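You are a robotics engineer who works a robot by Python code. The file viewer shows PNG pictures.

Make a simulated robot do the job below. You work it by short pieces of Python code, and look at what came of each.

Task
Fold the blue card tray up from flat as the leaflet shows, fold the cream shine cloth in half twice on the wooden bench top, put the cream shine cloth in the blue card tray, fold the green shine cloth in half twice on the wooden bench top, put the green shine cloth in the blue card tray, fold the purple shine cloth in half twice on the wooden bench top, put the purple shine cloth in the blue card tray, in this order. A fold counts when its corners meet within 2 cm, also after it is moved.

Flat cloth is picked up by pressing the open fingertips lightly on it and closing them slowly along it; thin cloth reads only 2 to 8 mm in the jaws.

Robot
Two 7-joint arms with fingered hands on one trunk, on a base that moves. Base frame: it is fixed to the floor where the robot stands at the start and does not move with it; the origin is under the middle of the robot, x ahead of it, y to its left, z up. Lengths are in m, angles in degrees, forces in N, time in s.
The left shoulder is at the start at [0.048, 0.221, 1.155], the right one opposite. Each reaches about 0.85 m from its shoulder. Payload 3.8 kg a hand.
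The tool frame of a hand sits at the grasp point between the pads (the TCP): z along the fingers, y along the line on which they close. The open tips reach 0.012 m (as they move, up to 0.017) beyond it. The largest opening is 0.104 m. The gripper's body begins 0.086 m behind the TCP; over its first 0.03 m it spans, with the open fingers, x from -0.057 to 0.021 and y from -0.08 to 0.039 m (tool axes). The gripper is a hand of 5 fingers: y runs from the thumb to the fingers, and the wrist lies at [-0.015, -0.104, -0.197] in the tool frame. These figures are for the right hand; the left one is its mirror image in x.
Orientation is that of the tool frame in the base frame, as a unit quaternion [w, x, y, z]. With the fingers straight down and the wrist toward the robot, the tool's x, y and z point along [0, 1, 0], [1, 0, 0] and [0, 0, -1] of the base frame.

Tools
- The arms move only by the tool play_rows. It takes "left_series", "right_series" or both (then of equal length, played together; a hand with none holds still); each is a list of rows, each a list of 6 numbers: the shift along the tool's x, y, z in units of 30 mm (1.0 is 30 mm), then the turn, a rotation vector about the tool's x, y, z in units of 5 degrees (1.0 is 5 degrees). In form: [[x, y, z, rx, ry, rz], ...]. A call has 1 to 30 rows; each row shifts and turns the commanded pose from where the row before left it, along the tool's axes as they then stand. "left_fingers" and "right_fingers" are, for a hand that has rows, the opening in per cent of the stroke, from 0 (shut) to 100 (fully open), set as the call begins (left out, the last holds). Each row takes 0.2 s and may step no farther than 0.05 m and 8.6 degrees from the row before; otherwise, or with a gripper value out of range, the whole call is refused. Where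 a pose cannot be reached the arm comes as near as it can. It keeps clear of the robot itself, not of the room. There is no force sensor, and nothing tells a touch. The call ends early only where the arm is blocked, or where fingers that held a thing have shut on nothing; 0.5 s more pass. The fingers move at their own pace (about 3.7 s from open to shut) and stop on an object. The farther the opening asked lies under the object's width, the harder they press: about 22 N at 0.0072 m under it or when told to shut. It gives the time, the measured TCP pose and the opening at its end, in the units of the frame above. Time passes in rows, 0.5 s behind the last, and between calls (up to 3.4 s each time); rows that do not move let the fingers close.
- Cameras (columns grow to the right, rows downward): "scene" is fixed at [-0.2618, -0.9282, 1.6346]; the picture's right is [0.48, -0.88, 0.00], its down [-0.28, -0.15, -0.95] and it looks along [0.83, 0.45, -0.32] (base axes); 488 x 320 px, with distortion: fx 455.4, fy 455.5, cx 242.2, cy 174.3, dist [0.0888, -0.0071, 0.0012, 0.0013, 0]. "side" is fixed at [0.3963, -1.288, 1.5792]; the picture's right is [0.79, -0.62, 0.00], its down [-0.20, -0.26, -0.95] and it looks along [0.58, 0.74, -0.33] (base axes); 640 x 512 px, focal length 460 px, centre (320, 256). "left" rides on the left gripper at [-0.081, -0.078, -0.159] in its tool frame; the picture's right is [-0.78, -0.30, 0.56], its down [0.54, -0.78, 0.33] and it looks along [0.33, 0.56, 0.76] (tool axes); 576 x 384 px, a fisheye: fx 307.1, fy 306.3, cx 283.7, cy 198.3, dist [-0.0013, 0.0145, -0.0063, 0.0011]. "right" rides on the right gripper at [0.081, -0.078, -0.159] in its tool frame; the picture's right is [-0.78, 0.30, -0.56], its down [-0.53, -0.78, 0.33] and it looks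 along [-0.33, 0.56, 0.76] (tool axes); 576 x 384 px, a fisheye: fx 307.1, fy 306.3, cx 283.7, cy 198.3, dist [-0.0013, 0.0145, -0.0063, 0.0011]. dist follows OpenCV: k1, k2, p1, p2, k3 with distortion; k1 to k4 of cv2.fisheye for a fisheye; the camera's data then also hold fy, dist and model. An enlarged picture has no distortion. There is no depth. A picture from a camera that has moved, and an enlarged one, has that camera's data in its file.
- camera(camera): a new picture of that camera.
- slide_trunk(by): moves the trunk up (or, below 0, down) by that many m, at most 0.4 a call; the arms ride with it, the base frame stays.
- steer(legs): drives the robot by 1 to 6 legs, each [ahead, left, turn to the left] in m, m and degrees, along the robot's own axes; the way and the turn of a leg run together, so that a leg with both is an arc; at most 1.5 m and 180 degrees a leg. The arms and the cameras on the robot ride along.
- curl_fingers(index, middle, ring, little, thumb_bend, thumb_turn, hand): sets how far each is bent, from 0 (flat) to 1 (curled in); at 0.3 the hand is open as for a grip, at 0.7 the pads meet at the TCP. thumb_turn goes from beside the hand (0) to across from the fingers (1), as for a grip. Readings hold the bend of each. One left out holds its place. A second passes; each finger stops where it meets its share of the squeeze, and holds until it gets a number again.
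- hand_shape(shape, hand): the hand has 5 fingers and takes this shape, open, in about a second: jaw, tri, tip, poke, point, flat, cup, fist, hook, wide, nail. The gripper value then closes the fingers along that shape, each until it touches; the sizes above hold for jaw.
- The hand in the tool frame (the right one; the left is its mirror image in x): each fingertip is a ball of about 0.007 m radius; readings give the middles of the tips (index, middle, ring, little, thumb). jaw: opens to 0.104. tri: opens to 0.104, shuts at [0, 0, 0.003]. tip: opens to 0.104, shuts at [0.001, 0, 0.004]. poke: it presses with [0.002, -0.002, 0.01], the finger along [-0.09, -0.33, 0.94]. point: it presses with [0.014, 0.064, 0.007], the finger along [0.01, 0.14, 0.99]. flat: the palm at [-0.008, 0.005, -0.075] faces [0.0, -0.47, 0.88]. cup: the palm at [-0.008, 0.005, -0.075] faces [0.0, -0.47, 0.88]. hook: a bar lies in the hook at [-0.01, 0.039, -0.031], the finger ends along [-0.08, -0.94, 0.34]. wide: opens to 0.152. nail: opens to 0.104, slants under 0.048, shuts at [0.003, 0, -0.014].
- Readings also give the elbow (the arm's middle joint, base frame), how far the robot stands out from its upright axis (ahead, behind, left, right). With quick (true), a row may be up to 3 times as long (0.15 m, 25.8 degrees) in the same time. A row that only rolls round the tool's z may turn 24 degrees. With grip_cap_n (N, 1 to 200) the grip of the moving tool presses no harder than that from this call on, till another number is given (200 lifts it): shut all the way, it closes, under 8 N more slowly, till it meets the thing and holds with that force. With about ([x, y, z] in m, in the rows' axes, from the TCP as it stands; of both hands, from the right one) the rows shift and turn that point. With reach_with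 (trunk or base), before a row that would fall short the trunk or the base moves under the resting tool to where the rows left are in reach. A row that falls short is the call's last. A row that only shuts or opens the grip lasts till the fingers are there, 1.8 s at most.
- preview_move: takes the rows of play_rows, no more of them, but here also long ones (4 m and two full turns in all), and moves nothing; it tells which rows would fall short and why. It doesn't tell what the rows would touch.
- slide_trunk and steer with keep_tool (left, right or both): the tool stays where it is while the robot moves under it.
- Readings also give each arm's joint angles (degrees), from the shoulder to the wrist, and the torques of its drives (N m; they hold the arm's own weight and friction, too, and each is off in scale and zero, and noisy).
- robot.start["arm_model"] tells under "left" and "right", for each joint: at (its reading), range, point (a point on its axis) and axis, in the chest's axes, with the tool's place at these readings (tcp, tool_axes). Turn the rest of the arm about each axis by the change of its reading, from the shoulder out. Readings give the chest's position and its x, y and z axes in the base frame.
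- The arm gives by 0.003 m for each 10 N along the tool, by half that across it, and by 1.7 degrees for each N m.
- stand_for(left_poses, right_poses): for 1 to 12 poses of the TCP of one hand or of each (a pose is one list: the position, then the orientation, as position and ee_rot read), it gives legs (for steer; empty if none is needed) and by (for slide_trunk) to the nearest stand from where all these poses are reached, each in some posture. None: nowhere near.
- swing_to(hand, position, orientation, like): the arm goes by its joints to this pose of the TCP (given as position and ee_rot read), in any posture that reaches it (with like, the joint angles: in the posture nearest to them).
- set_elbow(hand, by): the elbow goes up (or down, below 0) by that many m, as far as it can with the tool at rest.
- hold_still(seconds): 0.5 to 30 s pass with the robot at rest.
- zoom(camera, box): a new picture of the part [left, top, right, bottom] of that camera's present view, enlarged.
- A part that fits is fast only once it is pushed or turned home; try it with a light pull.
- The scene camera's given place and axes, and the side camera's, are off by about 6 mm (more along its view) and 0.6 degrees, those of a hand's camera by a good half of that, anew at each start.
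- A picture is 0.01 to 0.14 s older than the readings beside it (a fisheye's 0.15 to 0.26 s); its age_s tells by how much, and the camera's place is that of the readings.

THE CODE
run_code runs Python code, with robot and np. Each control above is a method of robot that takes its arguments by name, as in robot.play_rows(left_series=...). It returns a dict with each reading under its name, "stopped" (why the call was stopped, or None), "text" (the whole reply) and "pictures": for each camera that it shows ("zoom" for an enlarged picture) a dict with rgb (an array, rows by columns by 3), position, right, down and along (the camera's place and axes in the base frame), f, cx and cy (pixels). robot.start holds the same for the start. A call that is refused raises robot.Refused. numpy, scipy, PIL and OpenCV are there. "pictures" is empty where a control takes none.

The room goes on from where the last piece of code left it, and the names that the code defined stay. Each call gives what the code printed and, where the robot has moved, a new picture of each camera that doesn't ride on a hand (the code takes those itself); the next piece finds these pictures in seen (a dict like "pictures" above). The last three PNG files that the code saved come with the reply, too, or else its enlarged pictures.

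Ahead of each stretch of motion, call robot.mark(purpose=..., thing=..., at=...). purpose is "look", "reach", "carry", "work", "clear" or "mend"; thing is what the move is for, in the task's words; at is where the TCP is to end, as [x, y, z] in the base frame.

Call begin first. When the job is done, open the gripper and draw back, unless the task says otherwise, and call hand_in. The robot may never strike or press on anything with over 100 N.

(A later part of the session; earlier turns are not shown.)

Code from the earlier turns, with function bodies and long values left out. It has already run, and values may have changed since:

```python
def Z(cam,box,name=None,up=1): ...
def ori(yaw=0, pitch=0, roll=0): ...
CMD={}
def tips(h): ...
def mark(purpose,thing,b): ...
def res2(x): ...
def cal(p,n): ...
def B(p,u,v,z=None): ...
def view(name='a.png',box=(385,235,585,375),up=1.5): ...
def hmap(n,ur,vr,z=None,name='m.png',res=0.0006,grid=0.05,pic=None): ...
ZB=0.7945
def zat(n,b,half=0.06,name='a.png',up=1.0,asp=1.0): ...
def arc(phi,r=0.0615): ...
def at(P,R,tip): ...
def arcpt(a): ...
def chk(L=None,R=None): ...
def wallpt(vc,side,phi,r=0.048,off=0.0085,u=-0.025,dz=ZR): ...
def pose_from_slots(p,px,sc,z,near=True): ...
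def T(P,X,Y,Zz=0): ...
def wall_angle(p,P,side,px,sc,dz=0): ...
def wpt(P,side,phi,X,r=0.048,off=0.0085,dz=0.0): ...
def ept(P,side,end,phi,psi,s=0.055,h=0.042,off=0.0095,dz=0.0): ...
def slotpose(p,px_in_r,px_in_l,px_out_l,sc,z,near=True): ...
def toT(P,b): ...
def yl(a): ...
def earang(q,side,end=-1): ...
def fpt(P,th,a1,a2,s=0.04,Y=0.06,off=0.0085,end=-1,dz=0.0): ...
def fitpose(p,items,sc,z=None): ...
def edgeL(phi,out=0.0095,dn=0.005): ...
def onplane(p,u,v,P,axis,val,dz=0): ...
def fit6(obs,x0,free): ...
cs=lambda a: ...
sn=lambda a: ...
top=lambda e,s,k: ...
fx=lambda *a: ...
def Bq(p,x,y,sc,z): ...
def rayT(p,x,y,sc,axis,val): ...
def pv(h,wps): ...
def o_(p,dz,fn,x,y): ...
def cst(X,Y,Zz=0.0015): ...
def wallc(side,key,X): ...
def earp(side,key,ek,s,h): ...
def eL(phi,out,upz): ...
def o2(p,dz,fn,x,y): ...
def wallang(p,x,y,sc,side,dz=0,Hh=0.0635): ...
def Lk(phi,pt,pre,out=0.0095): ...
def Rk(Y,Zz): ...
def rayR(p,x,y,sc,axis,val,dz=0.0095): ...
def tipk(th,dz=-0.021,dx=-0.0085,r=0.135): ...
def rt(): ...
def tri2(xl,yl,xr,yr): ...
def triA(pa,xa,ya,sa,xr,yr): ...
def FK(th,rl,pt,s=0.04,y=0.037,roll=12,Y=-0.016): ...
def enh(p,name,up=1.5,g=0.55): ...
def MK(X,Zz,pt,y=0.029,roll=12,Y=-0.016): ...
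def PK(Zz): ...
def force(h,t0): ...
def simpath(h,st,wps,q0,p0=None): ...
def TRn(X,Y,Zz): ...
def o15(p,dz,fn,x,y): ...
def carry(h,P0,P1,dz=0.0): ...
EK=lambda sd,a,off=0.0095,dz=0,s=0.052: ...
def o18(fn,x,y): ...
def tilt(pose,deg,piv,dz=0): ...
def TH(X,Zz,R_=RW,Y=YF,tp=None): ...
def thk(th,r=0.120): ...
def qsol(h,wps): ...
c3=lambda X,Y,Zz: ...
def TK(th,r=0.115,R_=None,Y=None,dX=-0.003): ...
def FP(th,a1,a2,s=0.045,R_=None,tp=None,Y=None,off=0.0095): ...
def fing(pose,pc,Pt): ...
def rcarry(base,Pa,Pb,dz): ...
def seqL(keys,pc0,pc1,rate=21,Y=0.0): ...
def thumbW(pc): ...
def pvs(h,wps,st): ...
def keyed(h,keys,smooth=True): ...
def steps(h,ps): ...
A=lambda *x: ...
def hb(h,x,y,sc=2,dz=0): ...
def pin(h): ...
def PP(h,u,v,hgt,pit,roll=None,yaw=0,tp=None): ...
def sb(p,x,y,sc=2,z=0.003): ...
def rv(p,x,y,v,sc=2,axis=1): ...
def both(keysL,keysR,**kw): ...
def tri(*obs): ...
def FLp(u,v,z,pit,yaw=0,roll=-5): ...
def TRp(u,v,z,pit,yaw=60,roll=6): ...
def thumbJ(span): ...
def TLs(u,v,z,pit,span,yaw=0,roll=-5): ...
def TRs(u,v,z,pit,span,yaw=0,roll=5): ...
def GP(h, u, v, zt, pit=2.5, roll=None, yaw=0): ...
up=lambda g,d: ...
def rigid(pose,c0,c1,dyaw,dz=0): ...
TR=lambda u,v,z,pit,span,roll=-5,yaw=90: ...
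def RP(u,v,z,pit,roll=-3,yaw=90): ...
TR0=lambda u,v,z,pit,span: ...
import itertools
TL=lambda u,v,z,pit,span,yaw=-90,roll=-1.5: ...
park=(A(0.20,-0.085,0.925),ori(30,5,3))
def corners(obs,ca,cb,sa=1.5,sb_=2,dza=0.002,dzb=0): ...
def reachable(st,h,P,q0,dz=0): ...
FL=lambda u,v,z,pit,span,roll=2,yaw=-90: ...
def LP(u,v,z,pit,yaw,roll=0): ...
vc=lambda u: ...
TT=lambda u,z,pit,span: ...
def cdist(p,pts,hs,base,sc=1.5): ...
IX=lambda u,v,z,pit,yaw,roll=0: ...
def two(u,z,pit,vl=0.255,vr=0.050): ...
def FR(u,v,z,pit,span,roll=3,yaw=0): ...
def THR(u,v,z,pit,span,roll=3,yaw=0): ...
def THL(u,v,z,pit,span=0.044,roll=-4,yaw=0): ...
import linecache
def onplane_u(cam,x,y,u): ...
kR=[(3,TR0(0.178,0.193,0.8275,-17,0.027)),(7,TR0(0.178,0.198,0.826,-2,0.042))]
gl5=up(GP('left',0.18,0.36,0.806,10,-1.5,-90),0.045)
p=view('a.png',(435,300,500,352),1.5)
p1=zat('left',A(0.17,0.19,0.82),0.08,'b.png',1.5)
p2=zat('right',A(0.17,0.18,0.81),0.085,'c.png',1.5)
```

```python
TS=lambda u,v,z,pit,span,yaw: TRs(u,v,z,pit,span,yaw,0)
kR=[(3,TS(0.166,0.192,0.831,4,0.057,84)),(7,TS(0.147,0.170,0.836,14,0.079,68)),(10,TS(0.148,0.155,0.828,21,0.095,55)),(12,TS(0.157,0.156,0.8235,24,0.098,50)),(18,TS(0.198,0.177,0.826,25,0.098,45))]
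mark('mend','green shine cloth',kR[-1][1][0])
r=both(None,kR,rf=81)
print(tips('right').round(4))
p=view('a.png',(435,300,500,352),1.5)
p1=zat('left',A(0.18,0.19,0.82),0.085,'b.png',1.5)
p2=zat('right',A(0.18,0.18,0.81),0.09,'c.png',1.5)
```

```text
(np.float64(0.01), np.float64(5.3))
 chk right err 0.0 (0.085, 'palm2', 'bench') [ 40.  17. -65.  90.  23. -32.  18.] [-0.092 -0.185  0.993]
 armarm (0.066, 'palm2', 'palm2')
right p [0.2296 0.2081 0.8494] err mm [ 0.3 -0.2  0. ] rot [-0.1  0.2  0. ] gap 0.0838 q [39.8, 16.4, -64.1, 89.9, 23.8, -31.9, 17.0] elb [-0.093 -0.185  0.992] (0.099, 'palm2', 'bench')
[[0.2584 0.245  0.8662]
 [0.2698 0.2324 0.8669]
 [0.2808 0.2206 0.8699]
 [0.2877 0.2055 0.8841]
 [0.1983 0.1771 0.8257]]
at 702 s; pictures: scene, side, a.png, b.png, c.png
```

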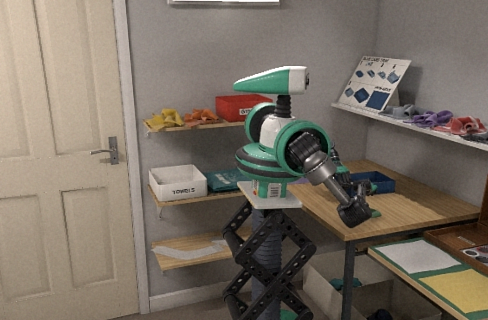

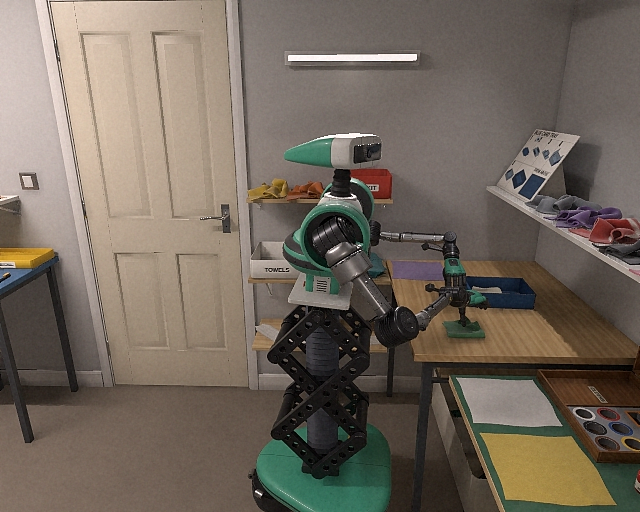

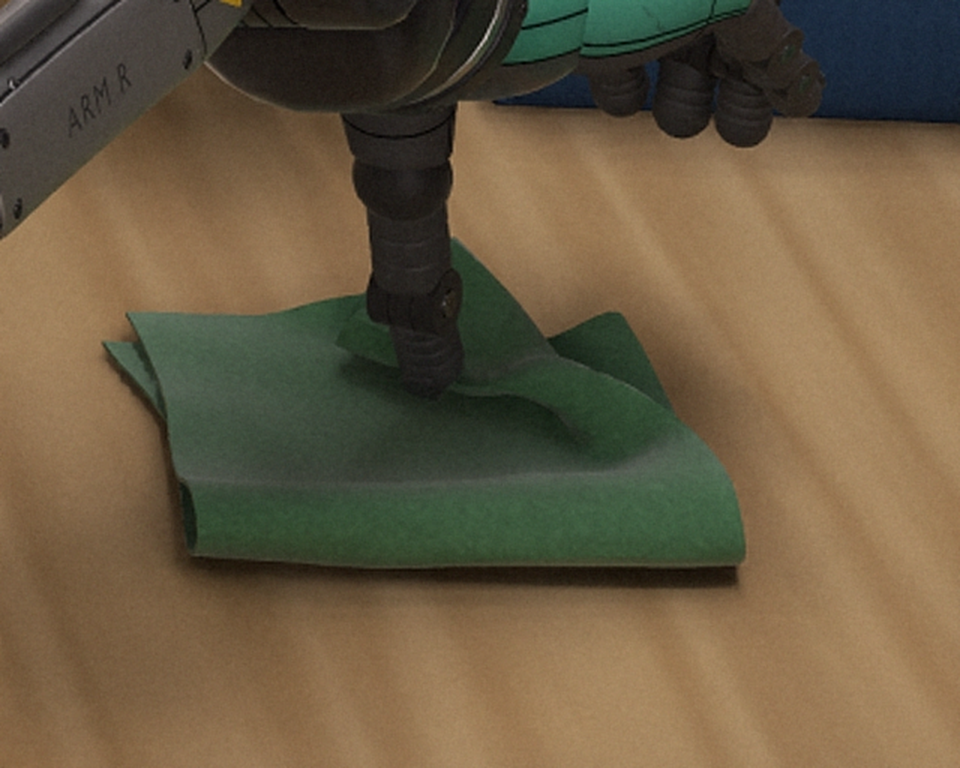

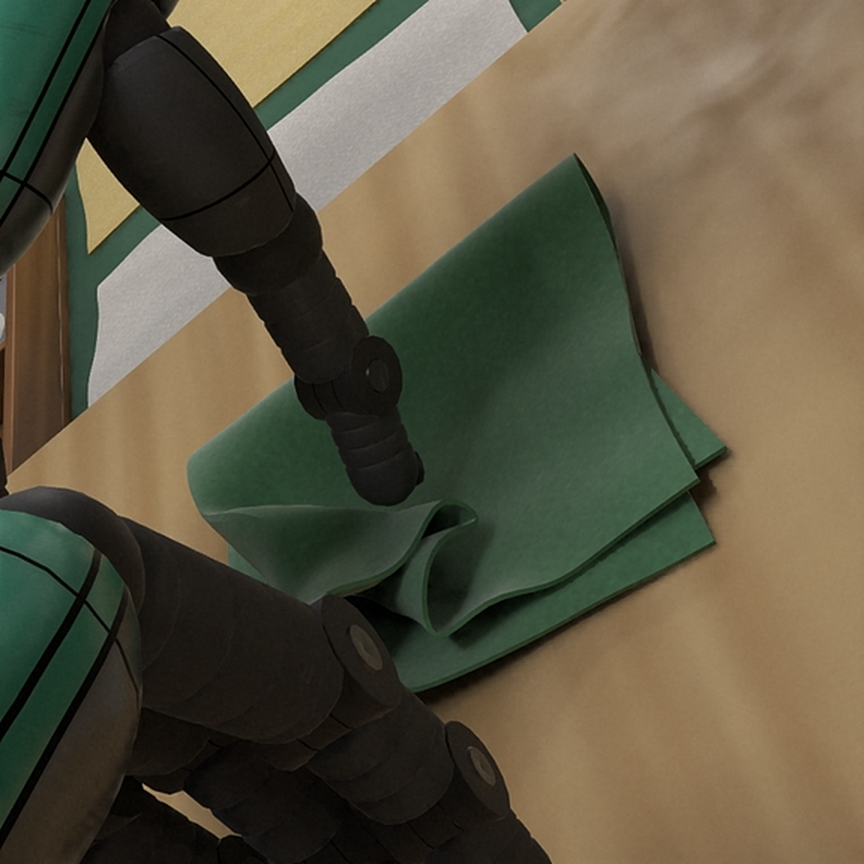

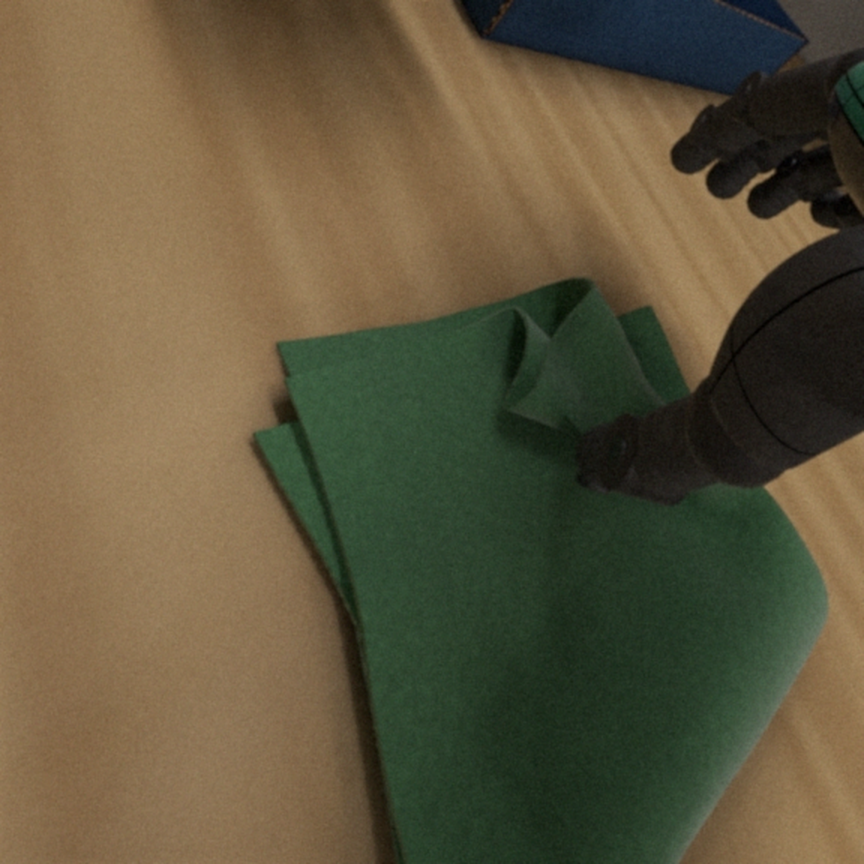

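```python
kR=[(4,TS(0.216,0.198,0.827,25,0.098,42)),(9,TS(0.247,0.211,0.829,25,0.098,36))]
mark('mend','green shine cloth',kR[-1][1][0])
r=both(None,kR)
print(tips('right').round(4))
p=view('a.png',(435,300,500,352),1.5)
p1=zat('left',A(0.18,0.19,0.82),0.085,'b.png',1.5)
p2=zat('right',A(0.19,0.18,0.81),0.09,'c.png',1.5)
```

```text
(np.float64(0.0088), np.float64(1.5))
 chk right err 0.0001 (0.099, 'palm2', 'bench') [ 40.   3. -59.  76.  11. -34.  24.] [-0.08  -0.118  0.991]
 armarm (0.099, 'palm2', 'palm2')
right p [0.283  0.2372 0.8524] err mm [0.2 0.1 0. ] rot [ 0.3 -0.1  0.2] gap 0.0838 q [40.0, 3.0, -58.4, 75.9, 11.0, -33.9, 23.4] elb [-0.08  -0.118  0.99 ] (0.101, 'palm2', 'bench')
[[0.317  0.2691 0.8695]
 [0.3264 0.2549 0.8702]
 [0.3354 0.2415 0.8732]
 [0.3398 0.2254 0.8874]
 [0.2474 0.2115 0.8284]]
at 704 s; pictures: scene, side, a.png, b.png, c.png
```

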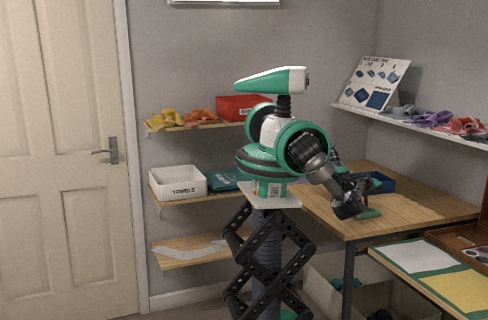

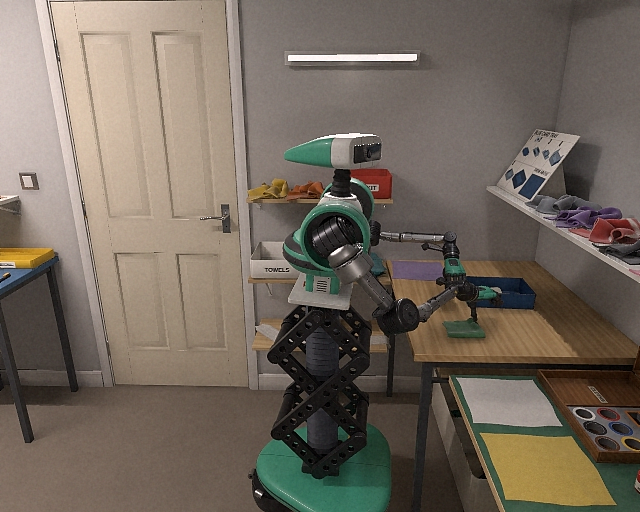

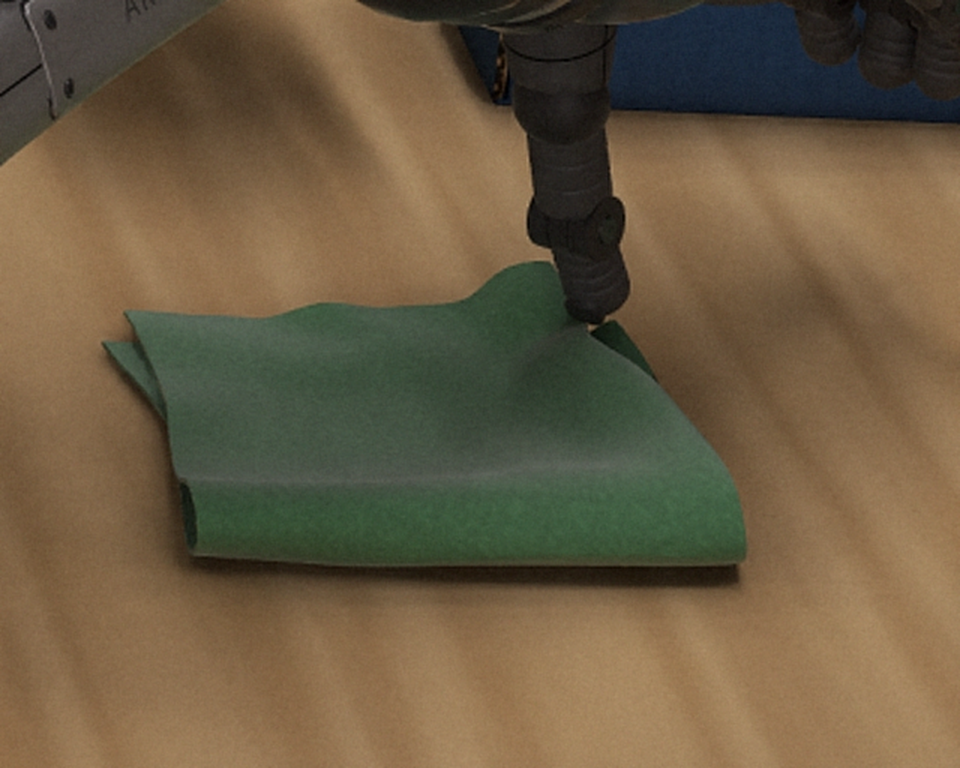

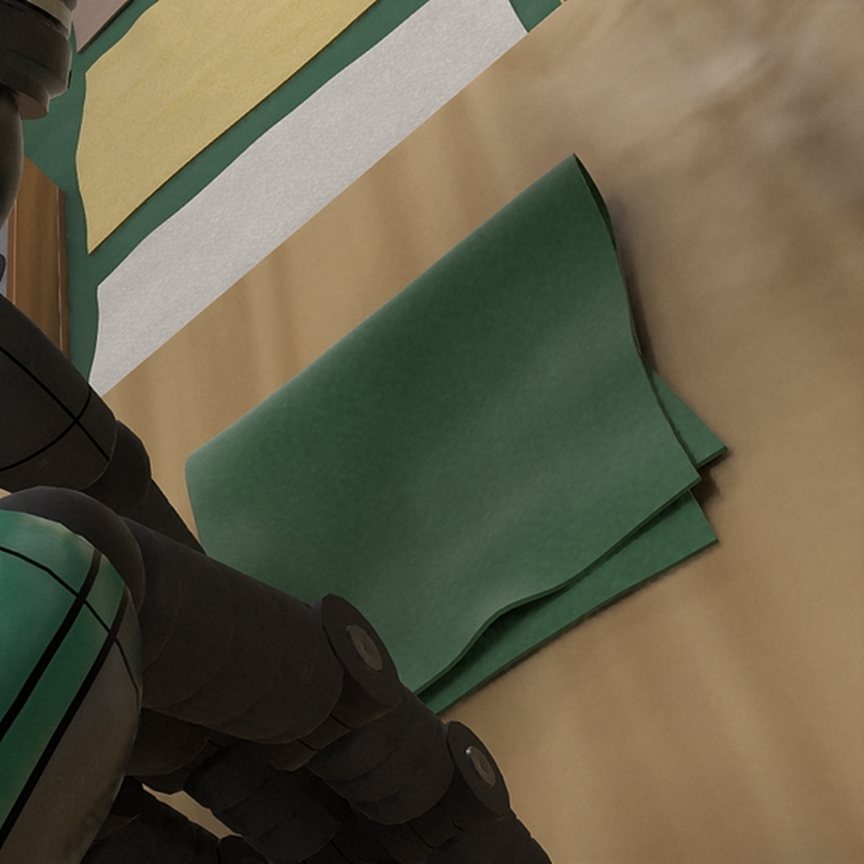

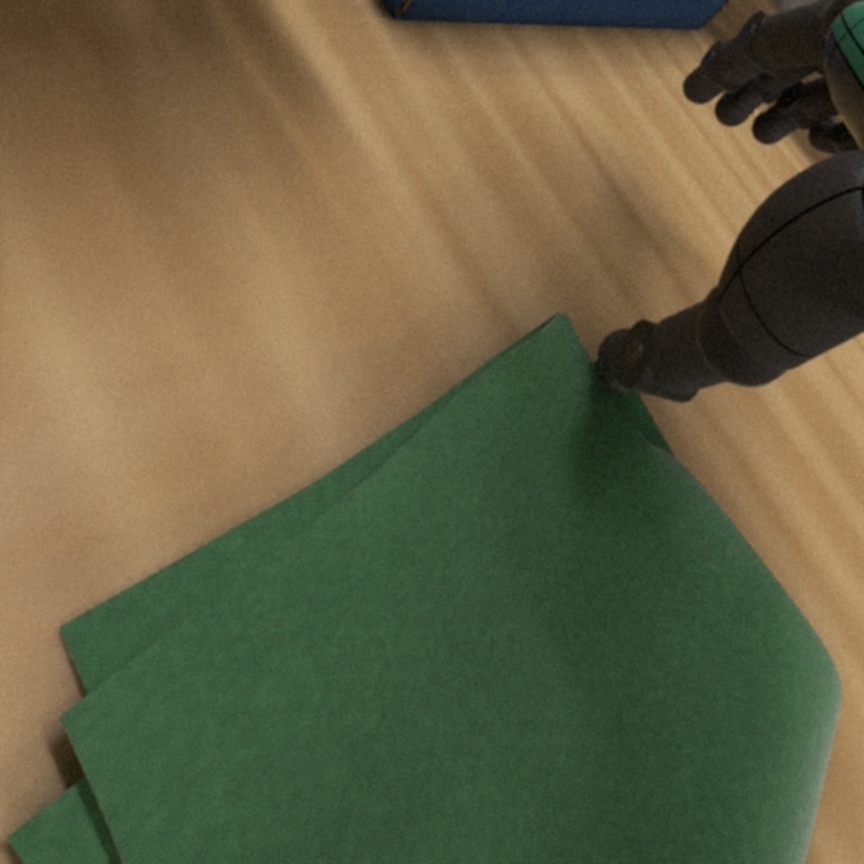

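```python
C={'B1':tri((p,124/1.5,311/1.5,0),(p2,61/1.5,717/1.5,0.008),(p1,700/1.5,478/1.5,0.002)),
'B2':tri((p2,61/1.5,628/1.5,0.008),(p1,718/1.5,541/1.5,0.002)),
'A2':tri((p,103/1.5,343/1.5,0),(p2,9/1.5,838/1.5,0.008),(p1,727/1.5,451/1.5,0.002))}
print(C)
print('fold near',tri((p,190/1.5,520/1.5,0),(p1,576/1.5,153/1.5,0.002)), 'far',tri((p,745/1.5,540/1.5,0),(p1,186/1.5,470/1.5,0.002)))
hmap('left',(0.09,0.29),(0.07,0.27),ZB+0.009,'m2.png',0.0003,0.02)
```

```text
{'B1': array([0.1367, 0.2252, 0.8039]), 'B2': array([0.1405, 0.2356, 0.796 ]), 'A2': array([0.1302, 0.217 , 0.799 ])}
fold near [0.1254 0.1062 0.8111] far [0.2543 0.1067 0.8088]
at 704 s; pictures: m2.png
```

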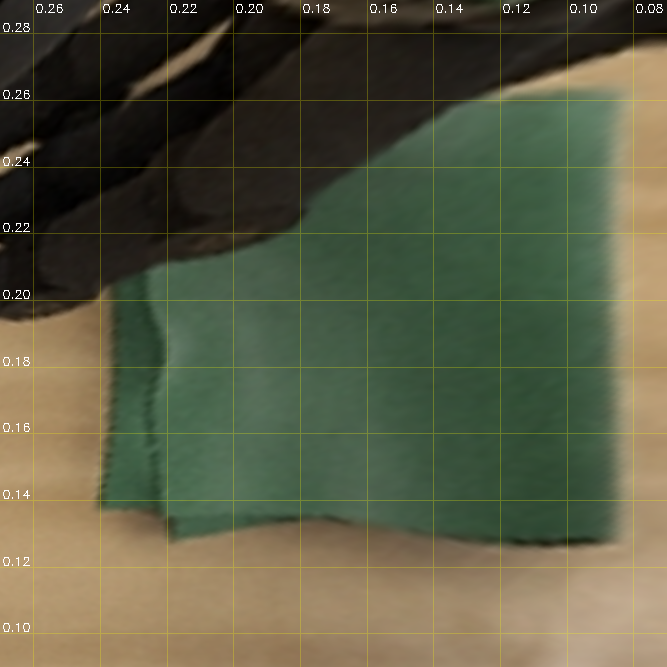

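```python
g0=GP('right',0.187,0.131,0.8145,0.5,2,8);g1=GP('right',0.186,0.119,0.8145,0.5,2,8)
kR=[(3,TS(0.24,0.205,0.85,22,0.09,34)),(9,up(g0,0.024)),(13,g0),(17,g1)]
mark('mend','green shine cloth',g1[0])
r=both(None,kR,rf=50)
print(tips('right').round(4))
p=view('a.png',(435,300,500,352),1.5)
p1=zat('left',A(0.16,0.19,0.81),0.07,'b.png',1.5)
p2=zat('right',A(0.16,0.19,0.81),0.07,'c.png',1.5)
```

```text
(np.float64(0.0309), np.float64(7.8))
 chk right err 0.0001 (0.08, 'palm2', 'bench') [ 28.  11. -52. 100.   3. -76.  42.] [-0.135 -0.156  0.959]
 armarm (0.1, 'palm2', 'palm2')
right p [0.1858 0.1192 0.8254] err mm [-0.2  0.2  0.2] rot [ 0.1 -0.2  0.1] gap 0.0512 q [27.7, 11.2, -52.0, 100.3, 2.5, -75.5, 42.4] elb [-0.135 -0.157  0.96 ] (0.081, 'palm2', 'bench')
[[0.2178 0.1303 0.8218]
 [0.2199 0.1136 0.8215]
 [0.223  0.0971 0.8234]
 [0.2266 0.082  0.8359]
 [0.1524 0.1142 0.8224]]
at 708 s; pictures: scene, side, a.png, b.png, c.png
```

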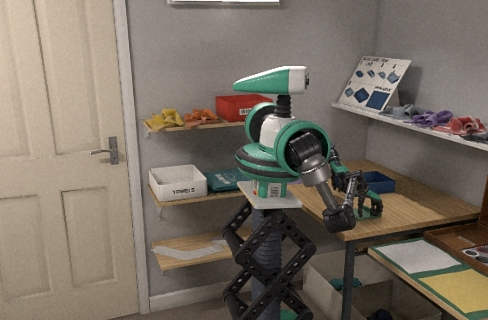

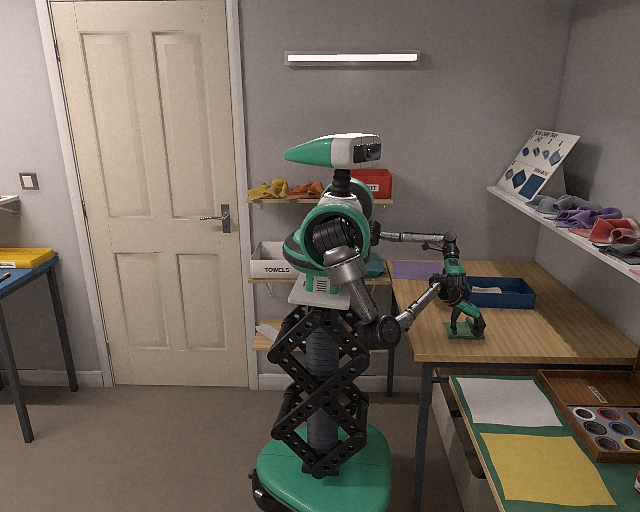

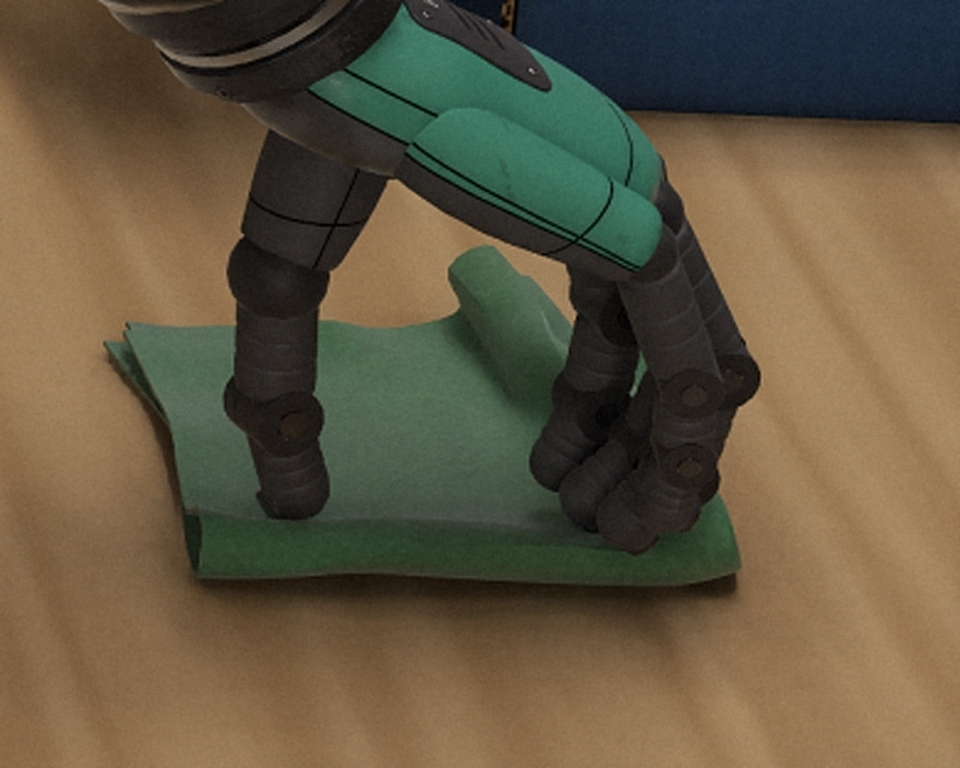

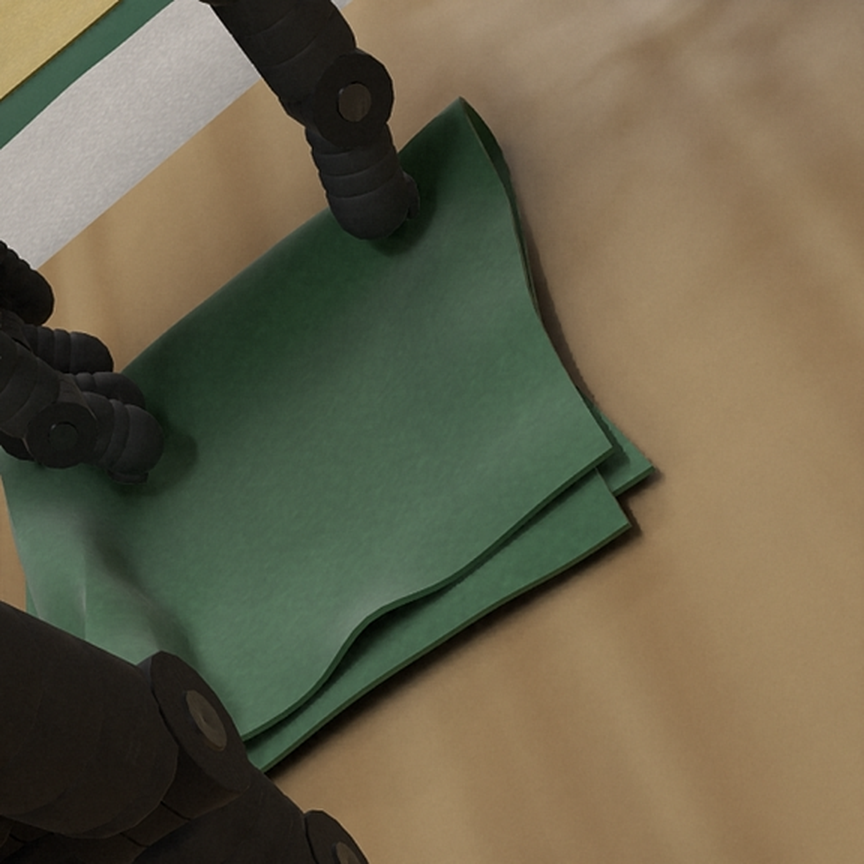

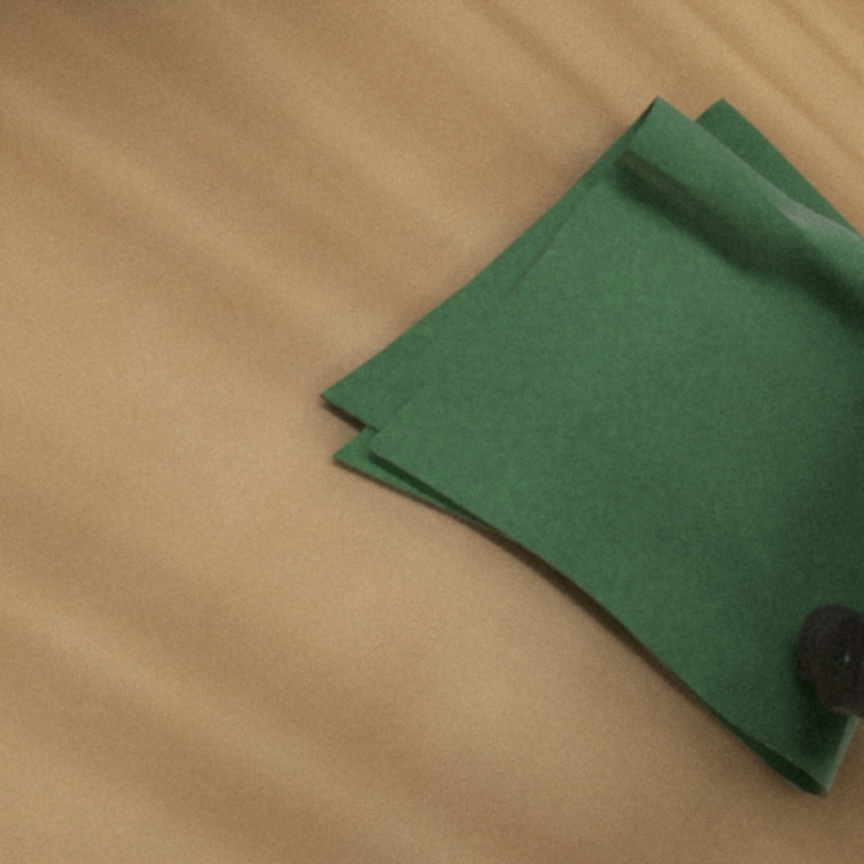

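```python
C={'B1':tri((p,124/1.5,329/1.5,0),(p2,373/1.5,448/1.5,0.008),(p1,611/1.5,447/1.5,0.002)),
'B2':tri((p,127/1.5,323/1.5,0),(p2,321/1.5,396/1.5,0.008),(p1,630/1.5,524/1.5,0.002)),
'A2':tri((p,103/1.5,343/1.5,0),(p2,334/1.5,456/1.5,0.008),(p1,653/1.5,465/1.5,0.002))}
C['A1']=C['A2']+[0.0123,0.0033,-0.003]
print(C);print({a+b:round(float(np.linalg.norm(C[a]-C[b])),4) for a,b in itertools.combinations(C,2)})
print('curl top',tri((p,478/1.5,247/1.5,0),(p2,657/1.5,97/1.5,0.008)),'curl in',tri((p,448/1.5,268/1.5,0),(p2,622/1.5,152/1.5,0.008)),'left mid',B(p2,722/1.5,99/1.5,0.816))
p3=zat('right',A(0.235,0.2,0.82),0.04,'a.png',1.3)
ps=cal(Z('scene',[345,195,390,226],'b.png',2),'scene')
```

```text
{'B1': array([0.1332, 0.2092, 0.8048]), 'B2': array([0.1369, 0.2226, 0.8   ]), 'A2': array([0.1294, 0.2133, 0.7994]), 'A1': array([0.1417, 0.2166, 0.7964])}
{'B1B2': 0.0147, 'B1A2': 0.0078, 'B1A1': 0.0141, 'B2A2': 0.012, 'B2A1': 0.0085, 'A2A1': 0.0131}
curl top [0.2187 0.2126 0.831 ] curl in [0.2096 0.2111 0.8241] left mid [0.2558 0.2066 0.816 ]
at 708 s; pictures: a.png, b.png
```

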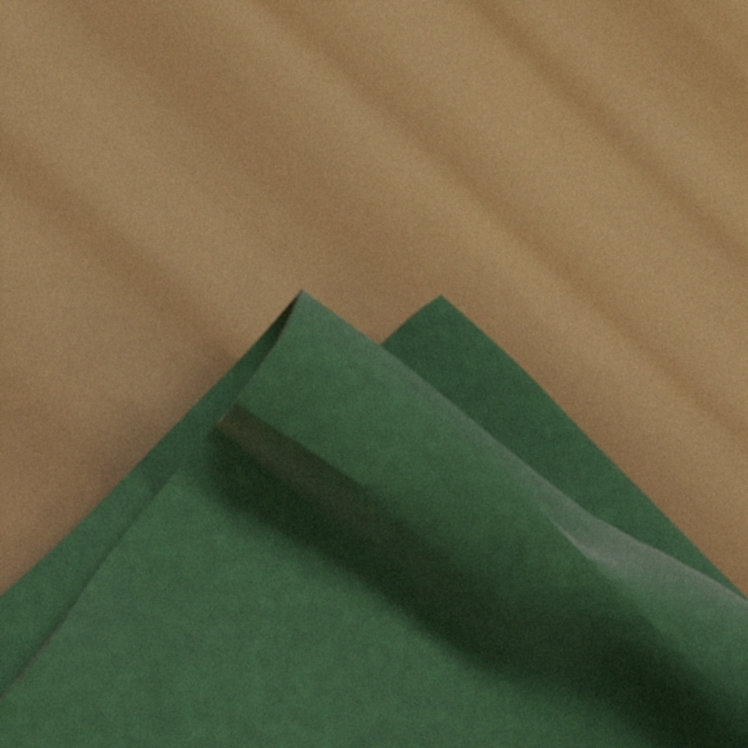

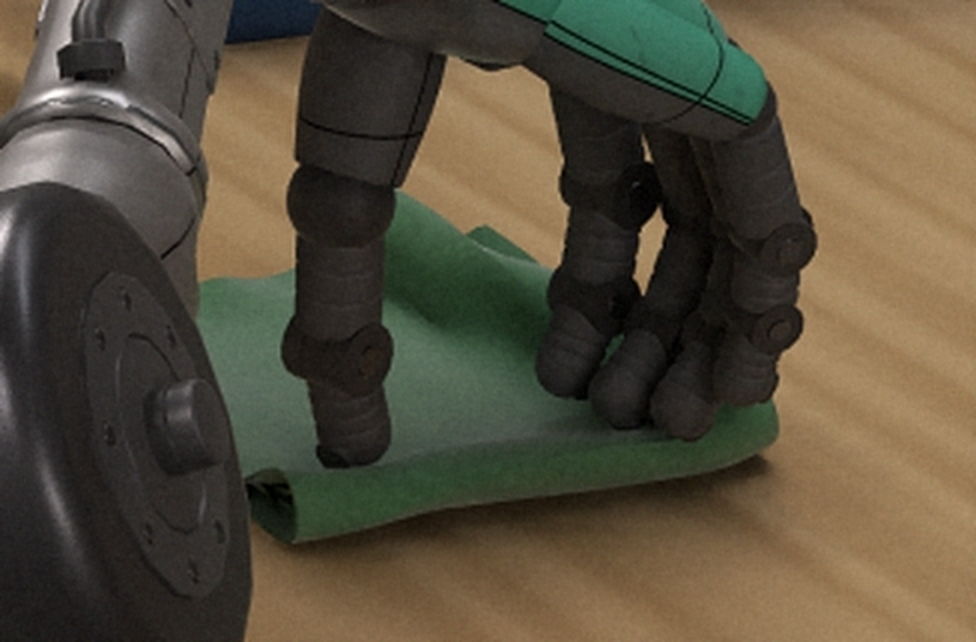

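```python
kR=[(3,up(g1,0.018)),(9,TS(0.176,0.193,0.842,19,0.066,14)),(12,TS(0.186,0.199,0.8245,22,0.066,14)),(18,TS(0.237,0.203,0.8245,22,0.066,14)),(21,TS(0.239,0.203,0.816,22,0.066,14)),(24,TS(0.239,0.203,0.816,22,0.066,14))]
mark('mend','green shine cloth',kR[-1][1][0])
r=both(None,kR)
print(tips('right').round(4))
p=view('a.png',(435,300,500,352),1.5)
p1=zat('left',A(0.18,0.19,0.81),0.08,'b.png',1.5)
p2=zat('right',A(0.20,0.19,0.81),0.07,'c.png',1.5)
```

```text
(np.float64(0.0198), np.float64(4.5))
 chk right err 0.0001 (0.082, 'palm2', 'bench') [ 34.  -0. -60.  79. -18. -51.  53.] [-0.103 -0.099  0.974]
 armarm (0.078, 'palm2', 'cam')
right p [0.2677 0.2105 0.8329] err mm [-1.   0.1  1.8] rot [-0.1  0.2  0.1] gap 0.0515 q [34.5, 0.0, -59.9, 79.2, -16.9, -51.8, 52.6] elb [-0.102 -0.101  0.975] (0.084, 'palm2', 'bench')
[[0.2976 0.2246 0.8412]
 [0.3013 0.2081 0.8415]
 [0.3053 0.1919 0.844 ]
 [0.3056 0.1765 0.8568]
 [0.2383 0.2027 0.8179]]
at 713 s; pictures: scene, side, a.png, b.png, c.png
```

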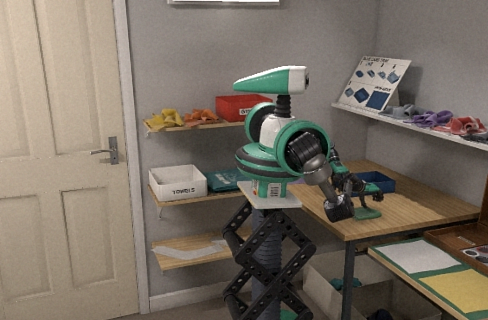

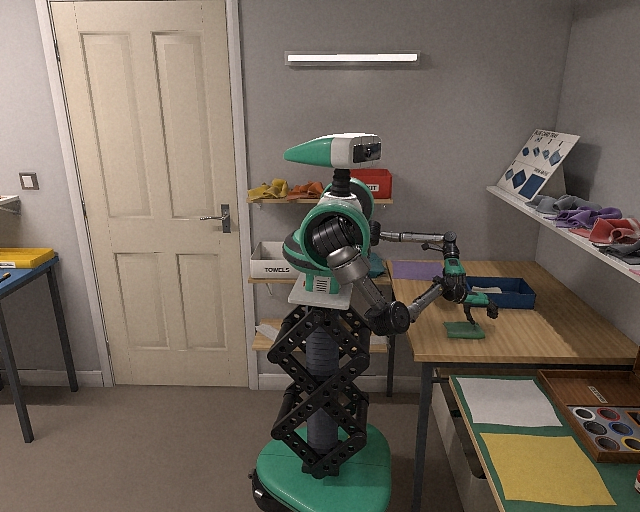

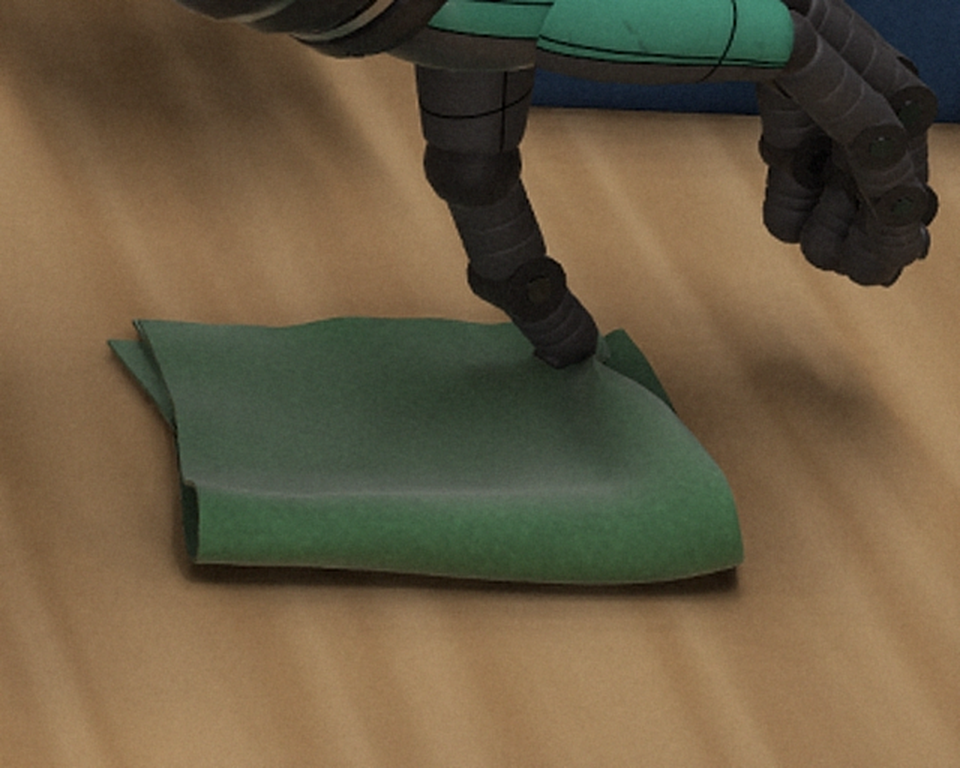

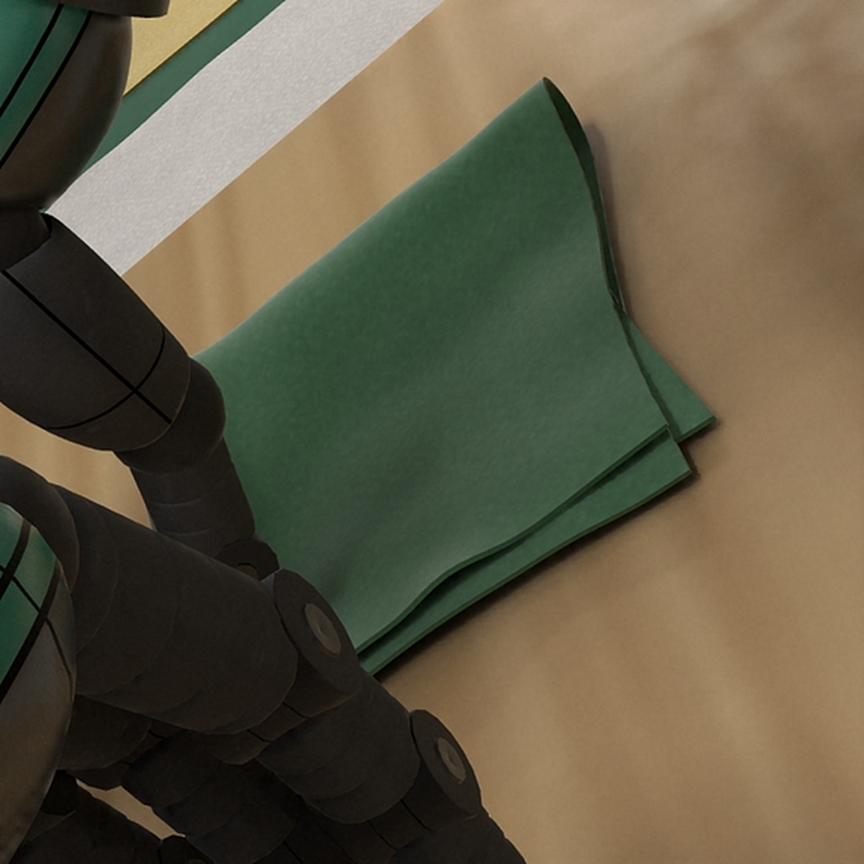

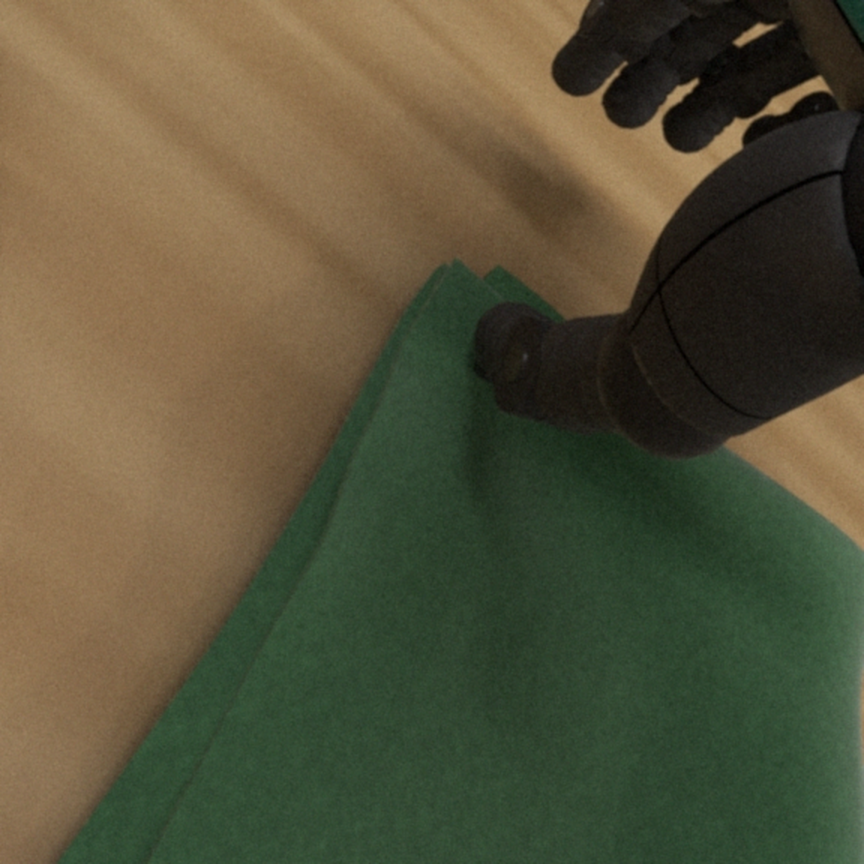

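```python
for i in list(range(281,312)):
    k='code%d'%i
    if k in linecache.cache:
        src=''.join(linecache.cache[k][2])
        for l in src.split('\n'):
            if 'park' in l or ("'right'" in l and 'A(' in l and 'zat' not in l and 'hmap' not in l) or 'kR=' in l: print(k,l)
print(park)
```

```text
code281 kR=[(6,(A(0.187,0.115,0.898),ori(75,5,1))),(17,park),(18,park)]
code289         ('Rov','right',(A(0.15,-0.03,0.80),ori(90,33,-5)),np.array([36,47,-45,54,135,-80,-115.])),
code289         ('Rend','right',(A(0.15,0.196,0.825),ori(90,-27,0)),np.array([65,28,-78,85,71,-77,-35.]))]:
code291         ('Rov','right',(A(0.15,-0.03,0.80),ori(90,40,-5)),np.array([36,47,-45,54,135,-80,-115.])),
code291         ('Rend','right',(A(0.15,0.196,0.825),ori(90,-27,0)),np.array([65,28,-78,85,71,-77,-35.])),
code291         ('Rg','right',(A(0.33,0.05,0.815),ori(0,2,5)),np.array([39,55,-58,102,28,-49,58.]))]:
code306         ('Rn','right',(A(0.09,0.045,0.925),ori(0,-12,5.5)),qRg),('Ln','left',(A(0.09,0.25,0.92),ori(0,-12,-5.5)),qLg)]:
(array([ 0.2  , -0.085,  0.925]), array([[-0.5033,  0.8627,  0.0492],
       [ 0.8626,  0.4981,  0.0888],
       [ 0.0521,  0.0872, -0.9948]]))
at 713 s; pictures: none, as the robot has not moved
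```

```python
parkR=(A(0.24,-0.20,0.95),ori(15,3,3))
gpre=TL(0.187,0.197,0.838,0,0.051)
kR=[(4,TS(0.239,0.20,0.852,20,0.066,14)),(9,(A(0.265,0.10,0.905),ori(14,12,2))),(19,parkR)]
kL=[(7,CMD['left']),(13,TL(0.185,0.29,0.856,5,0.051)),(19,gpre)]
mark('reach','green shine cloth',gpre[0])
r=both(kL,kR)
p=view('a.png',(435,300,500,352),1.5)
p1=zat('left',A(0.16,0.19,0.81),0.07,'b.png',1.5)
hmap('left',(0.09,0.29),(0.07,0.27),ZB+0.009,'m2.png',0.0003,0.02)
```

```text
(np.float64(0.021), np.float64(1.1)) (np.float64(0.0383), np.float64(2.0))
 chk left err 0.0 (0.079, 'elb', 'upper') [ 34.  33. -37.  93.  73. -77. -53.] [-0.063  0.461  1.011]
 chk right err 0.0 (0.088, 'palm2', 'bench') [ 33.  51. -24. 103.  58. -66.   6.] [-0.172 -0.341  1.064]
 armarm (0.078, 'palm2', 'cam')
left p [0.1865 0.1704 0.8422] err mm [-0.6 -0.1  0.7] rot [-0.3 -0.1 -0.1] gap 0.0376 q [33.2, 33.4, -36.2, 93.8, 73.4, -76.9, -52.9] elb [-0.063  0.461  1.009] (0.097, 'palm2', 'bench')
right p [ 0.2393 -0.2003  0.95  ] err mm [-0.7 -0.3  0. ] rot [ 0.  -0.3 -0.1] gap 0.0515 q [31.9, 51.7, -23.2, 103.6, 57.5, -65.9, 6.6] elb [-0.174 -0.342  1.063] (0.203, 'palm2', 'shelf')
at 717 s; pictures: scene, side, a.png, b.png, m2.png
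```

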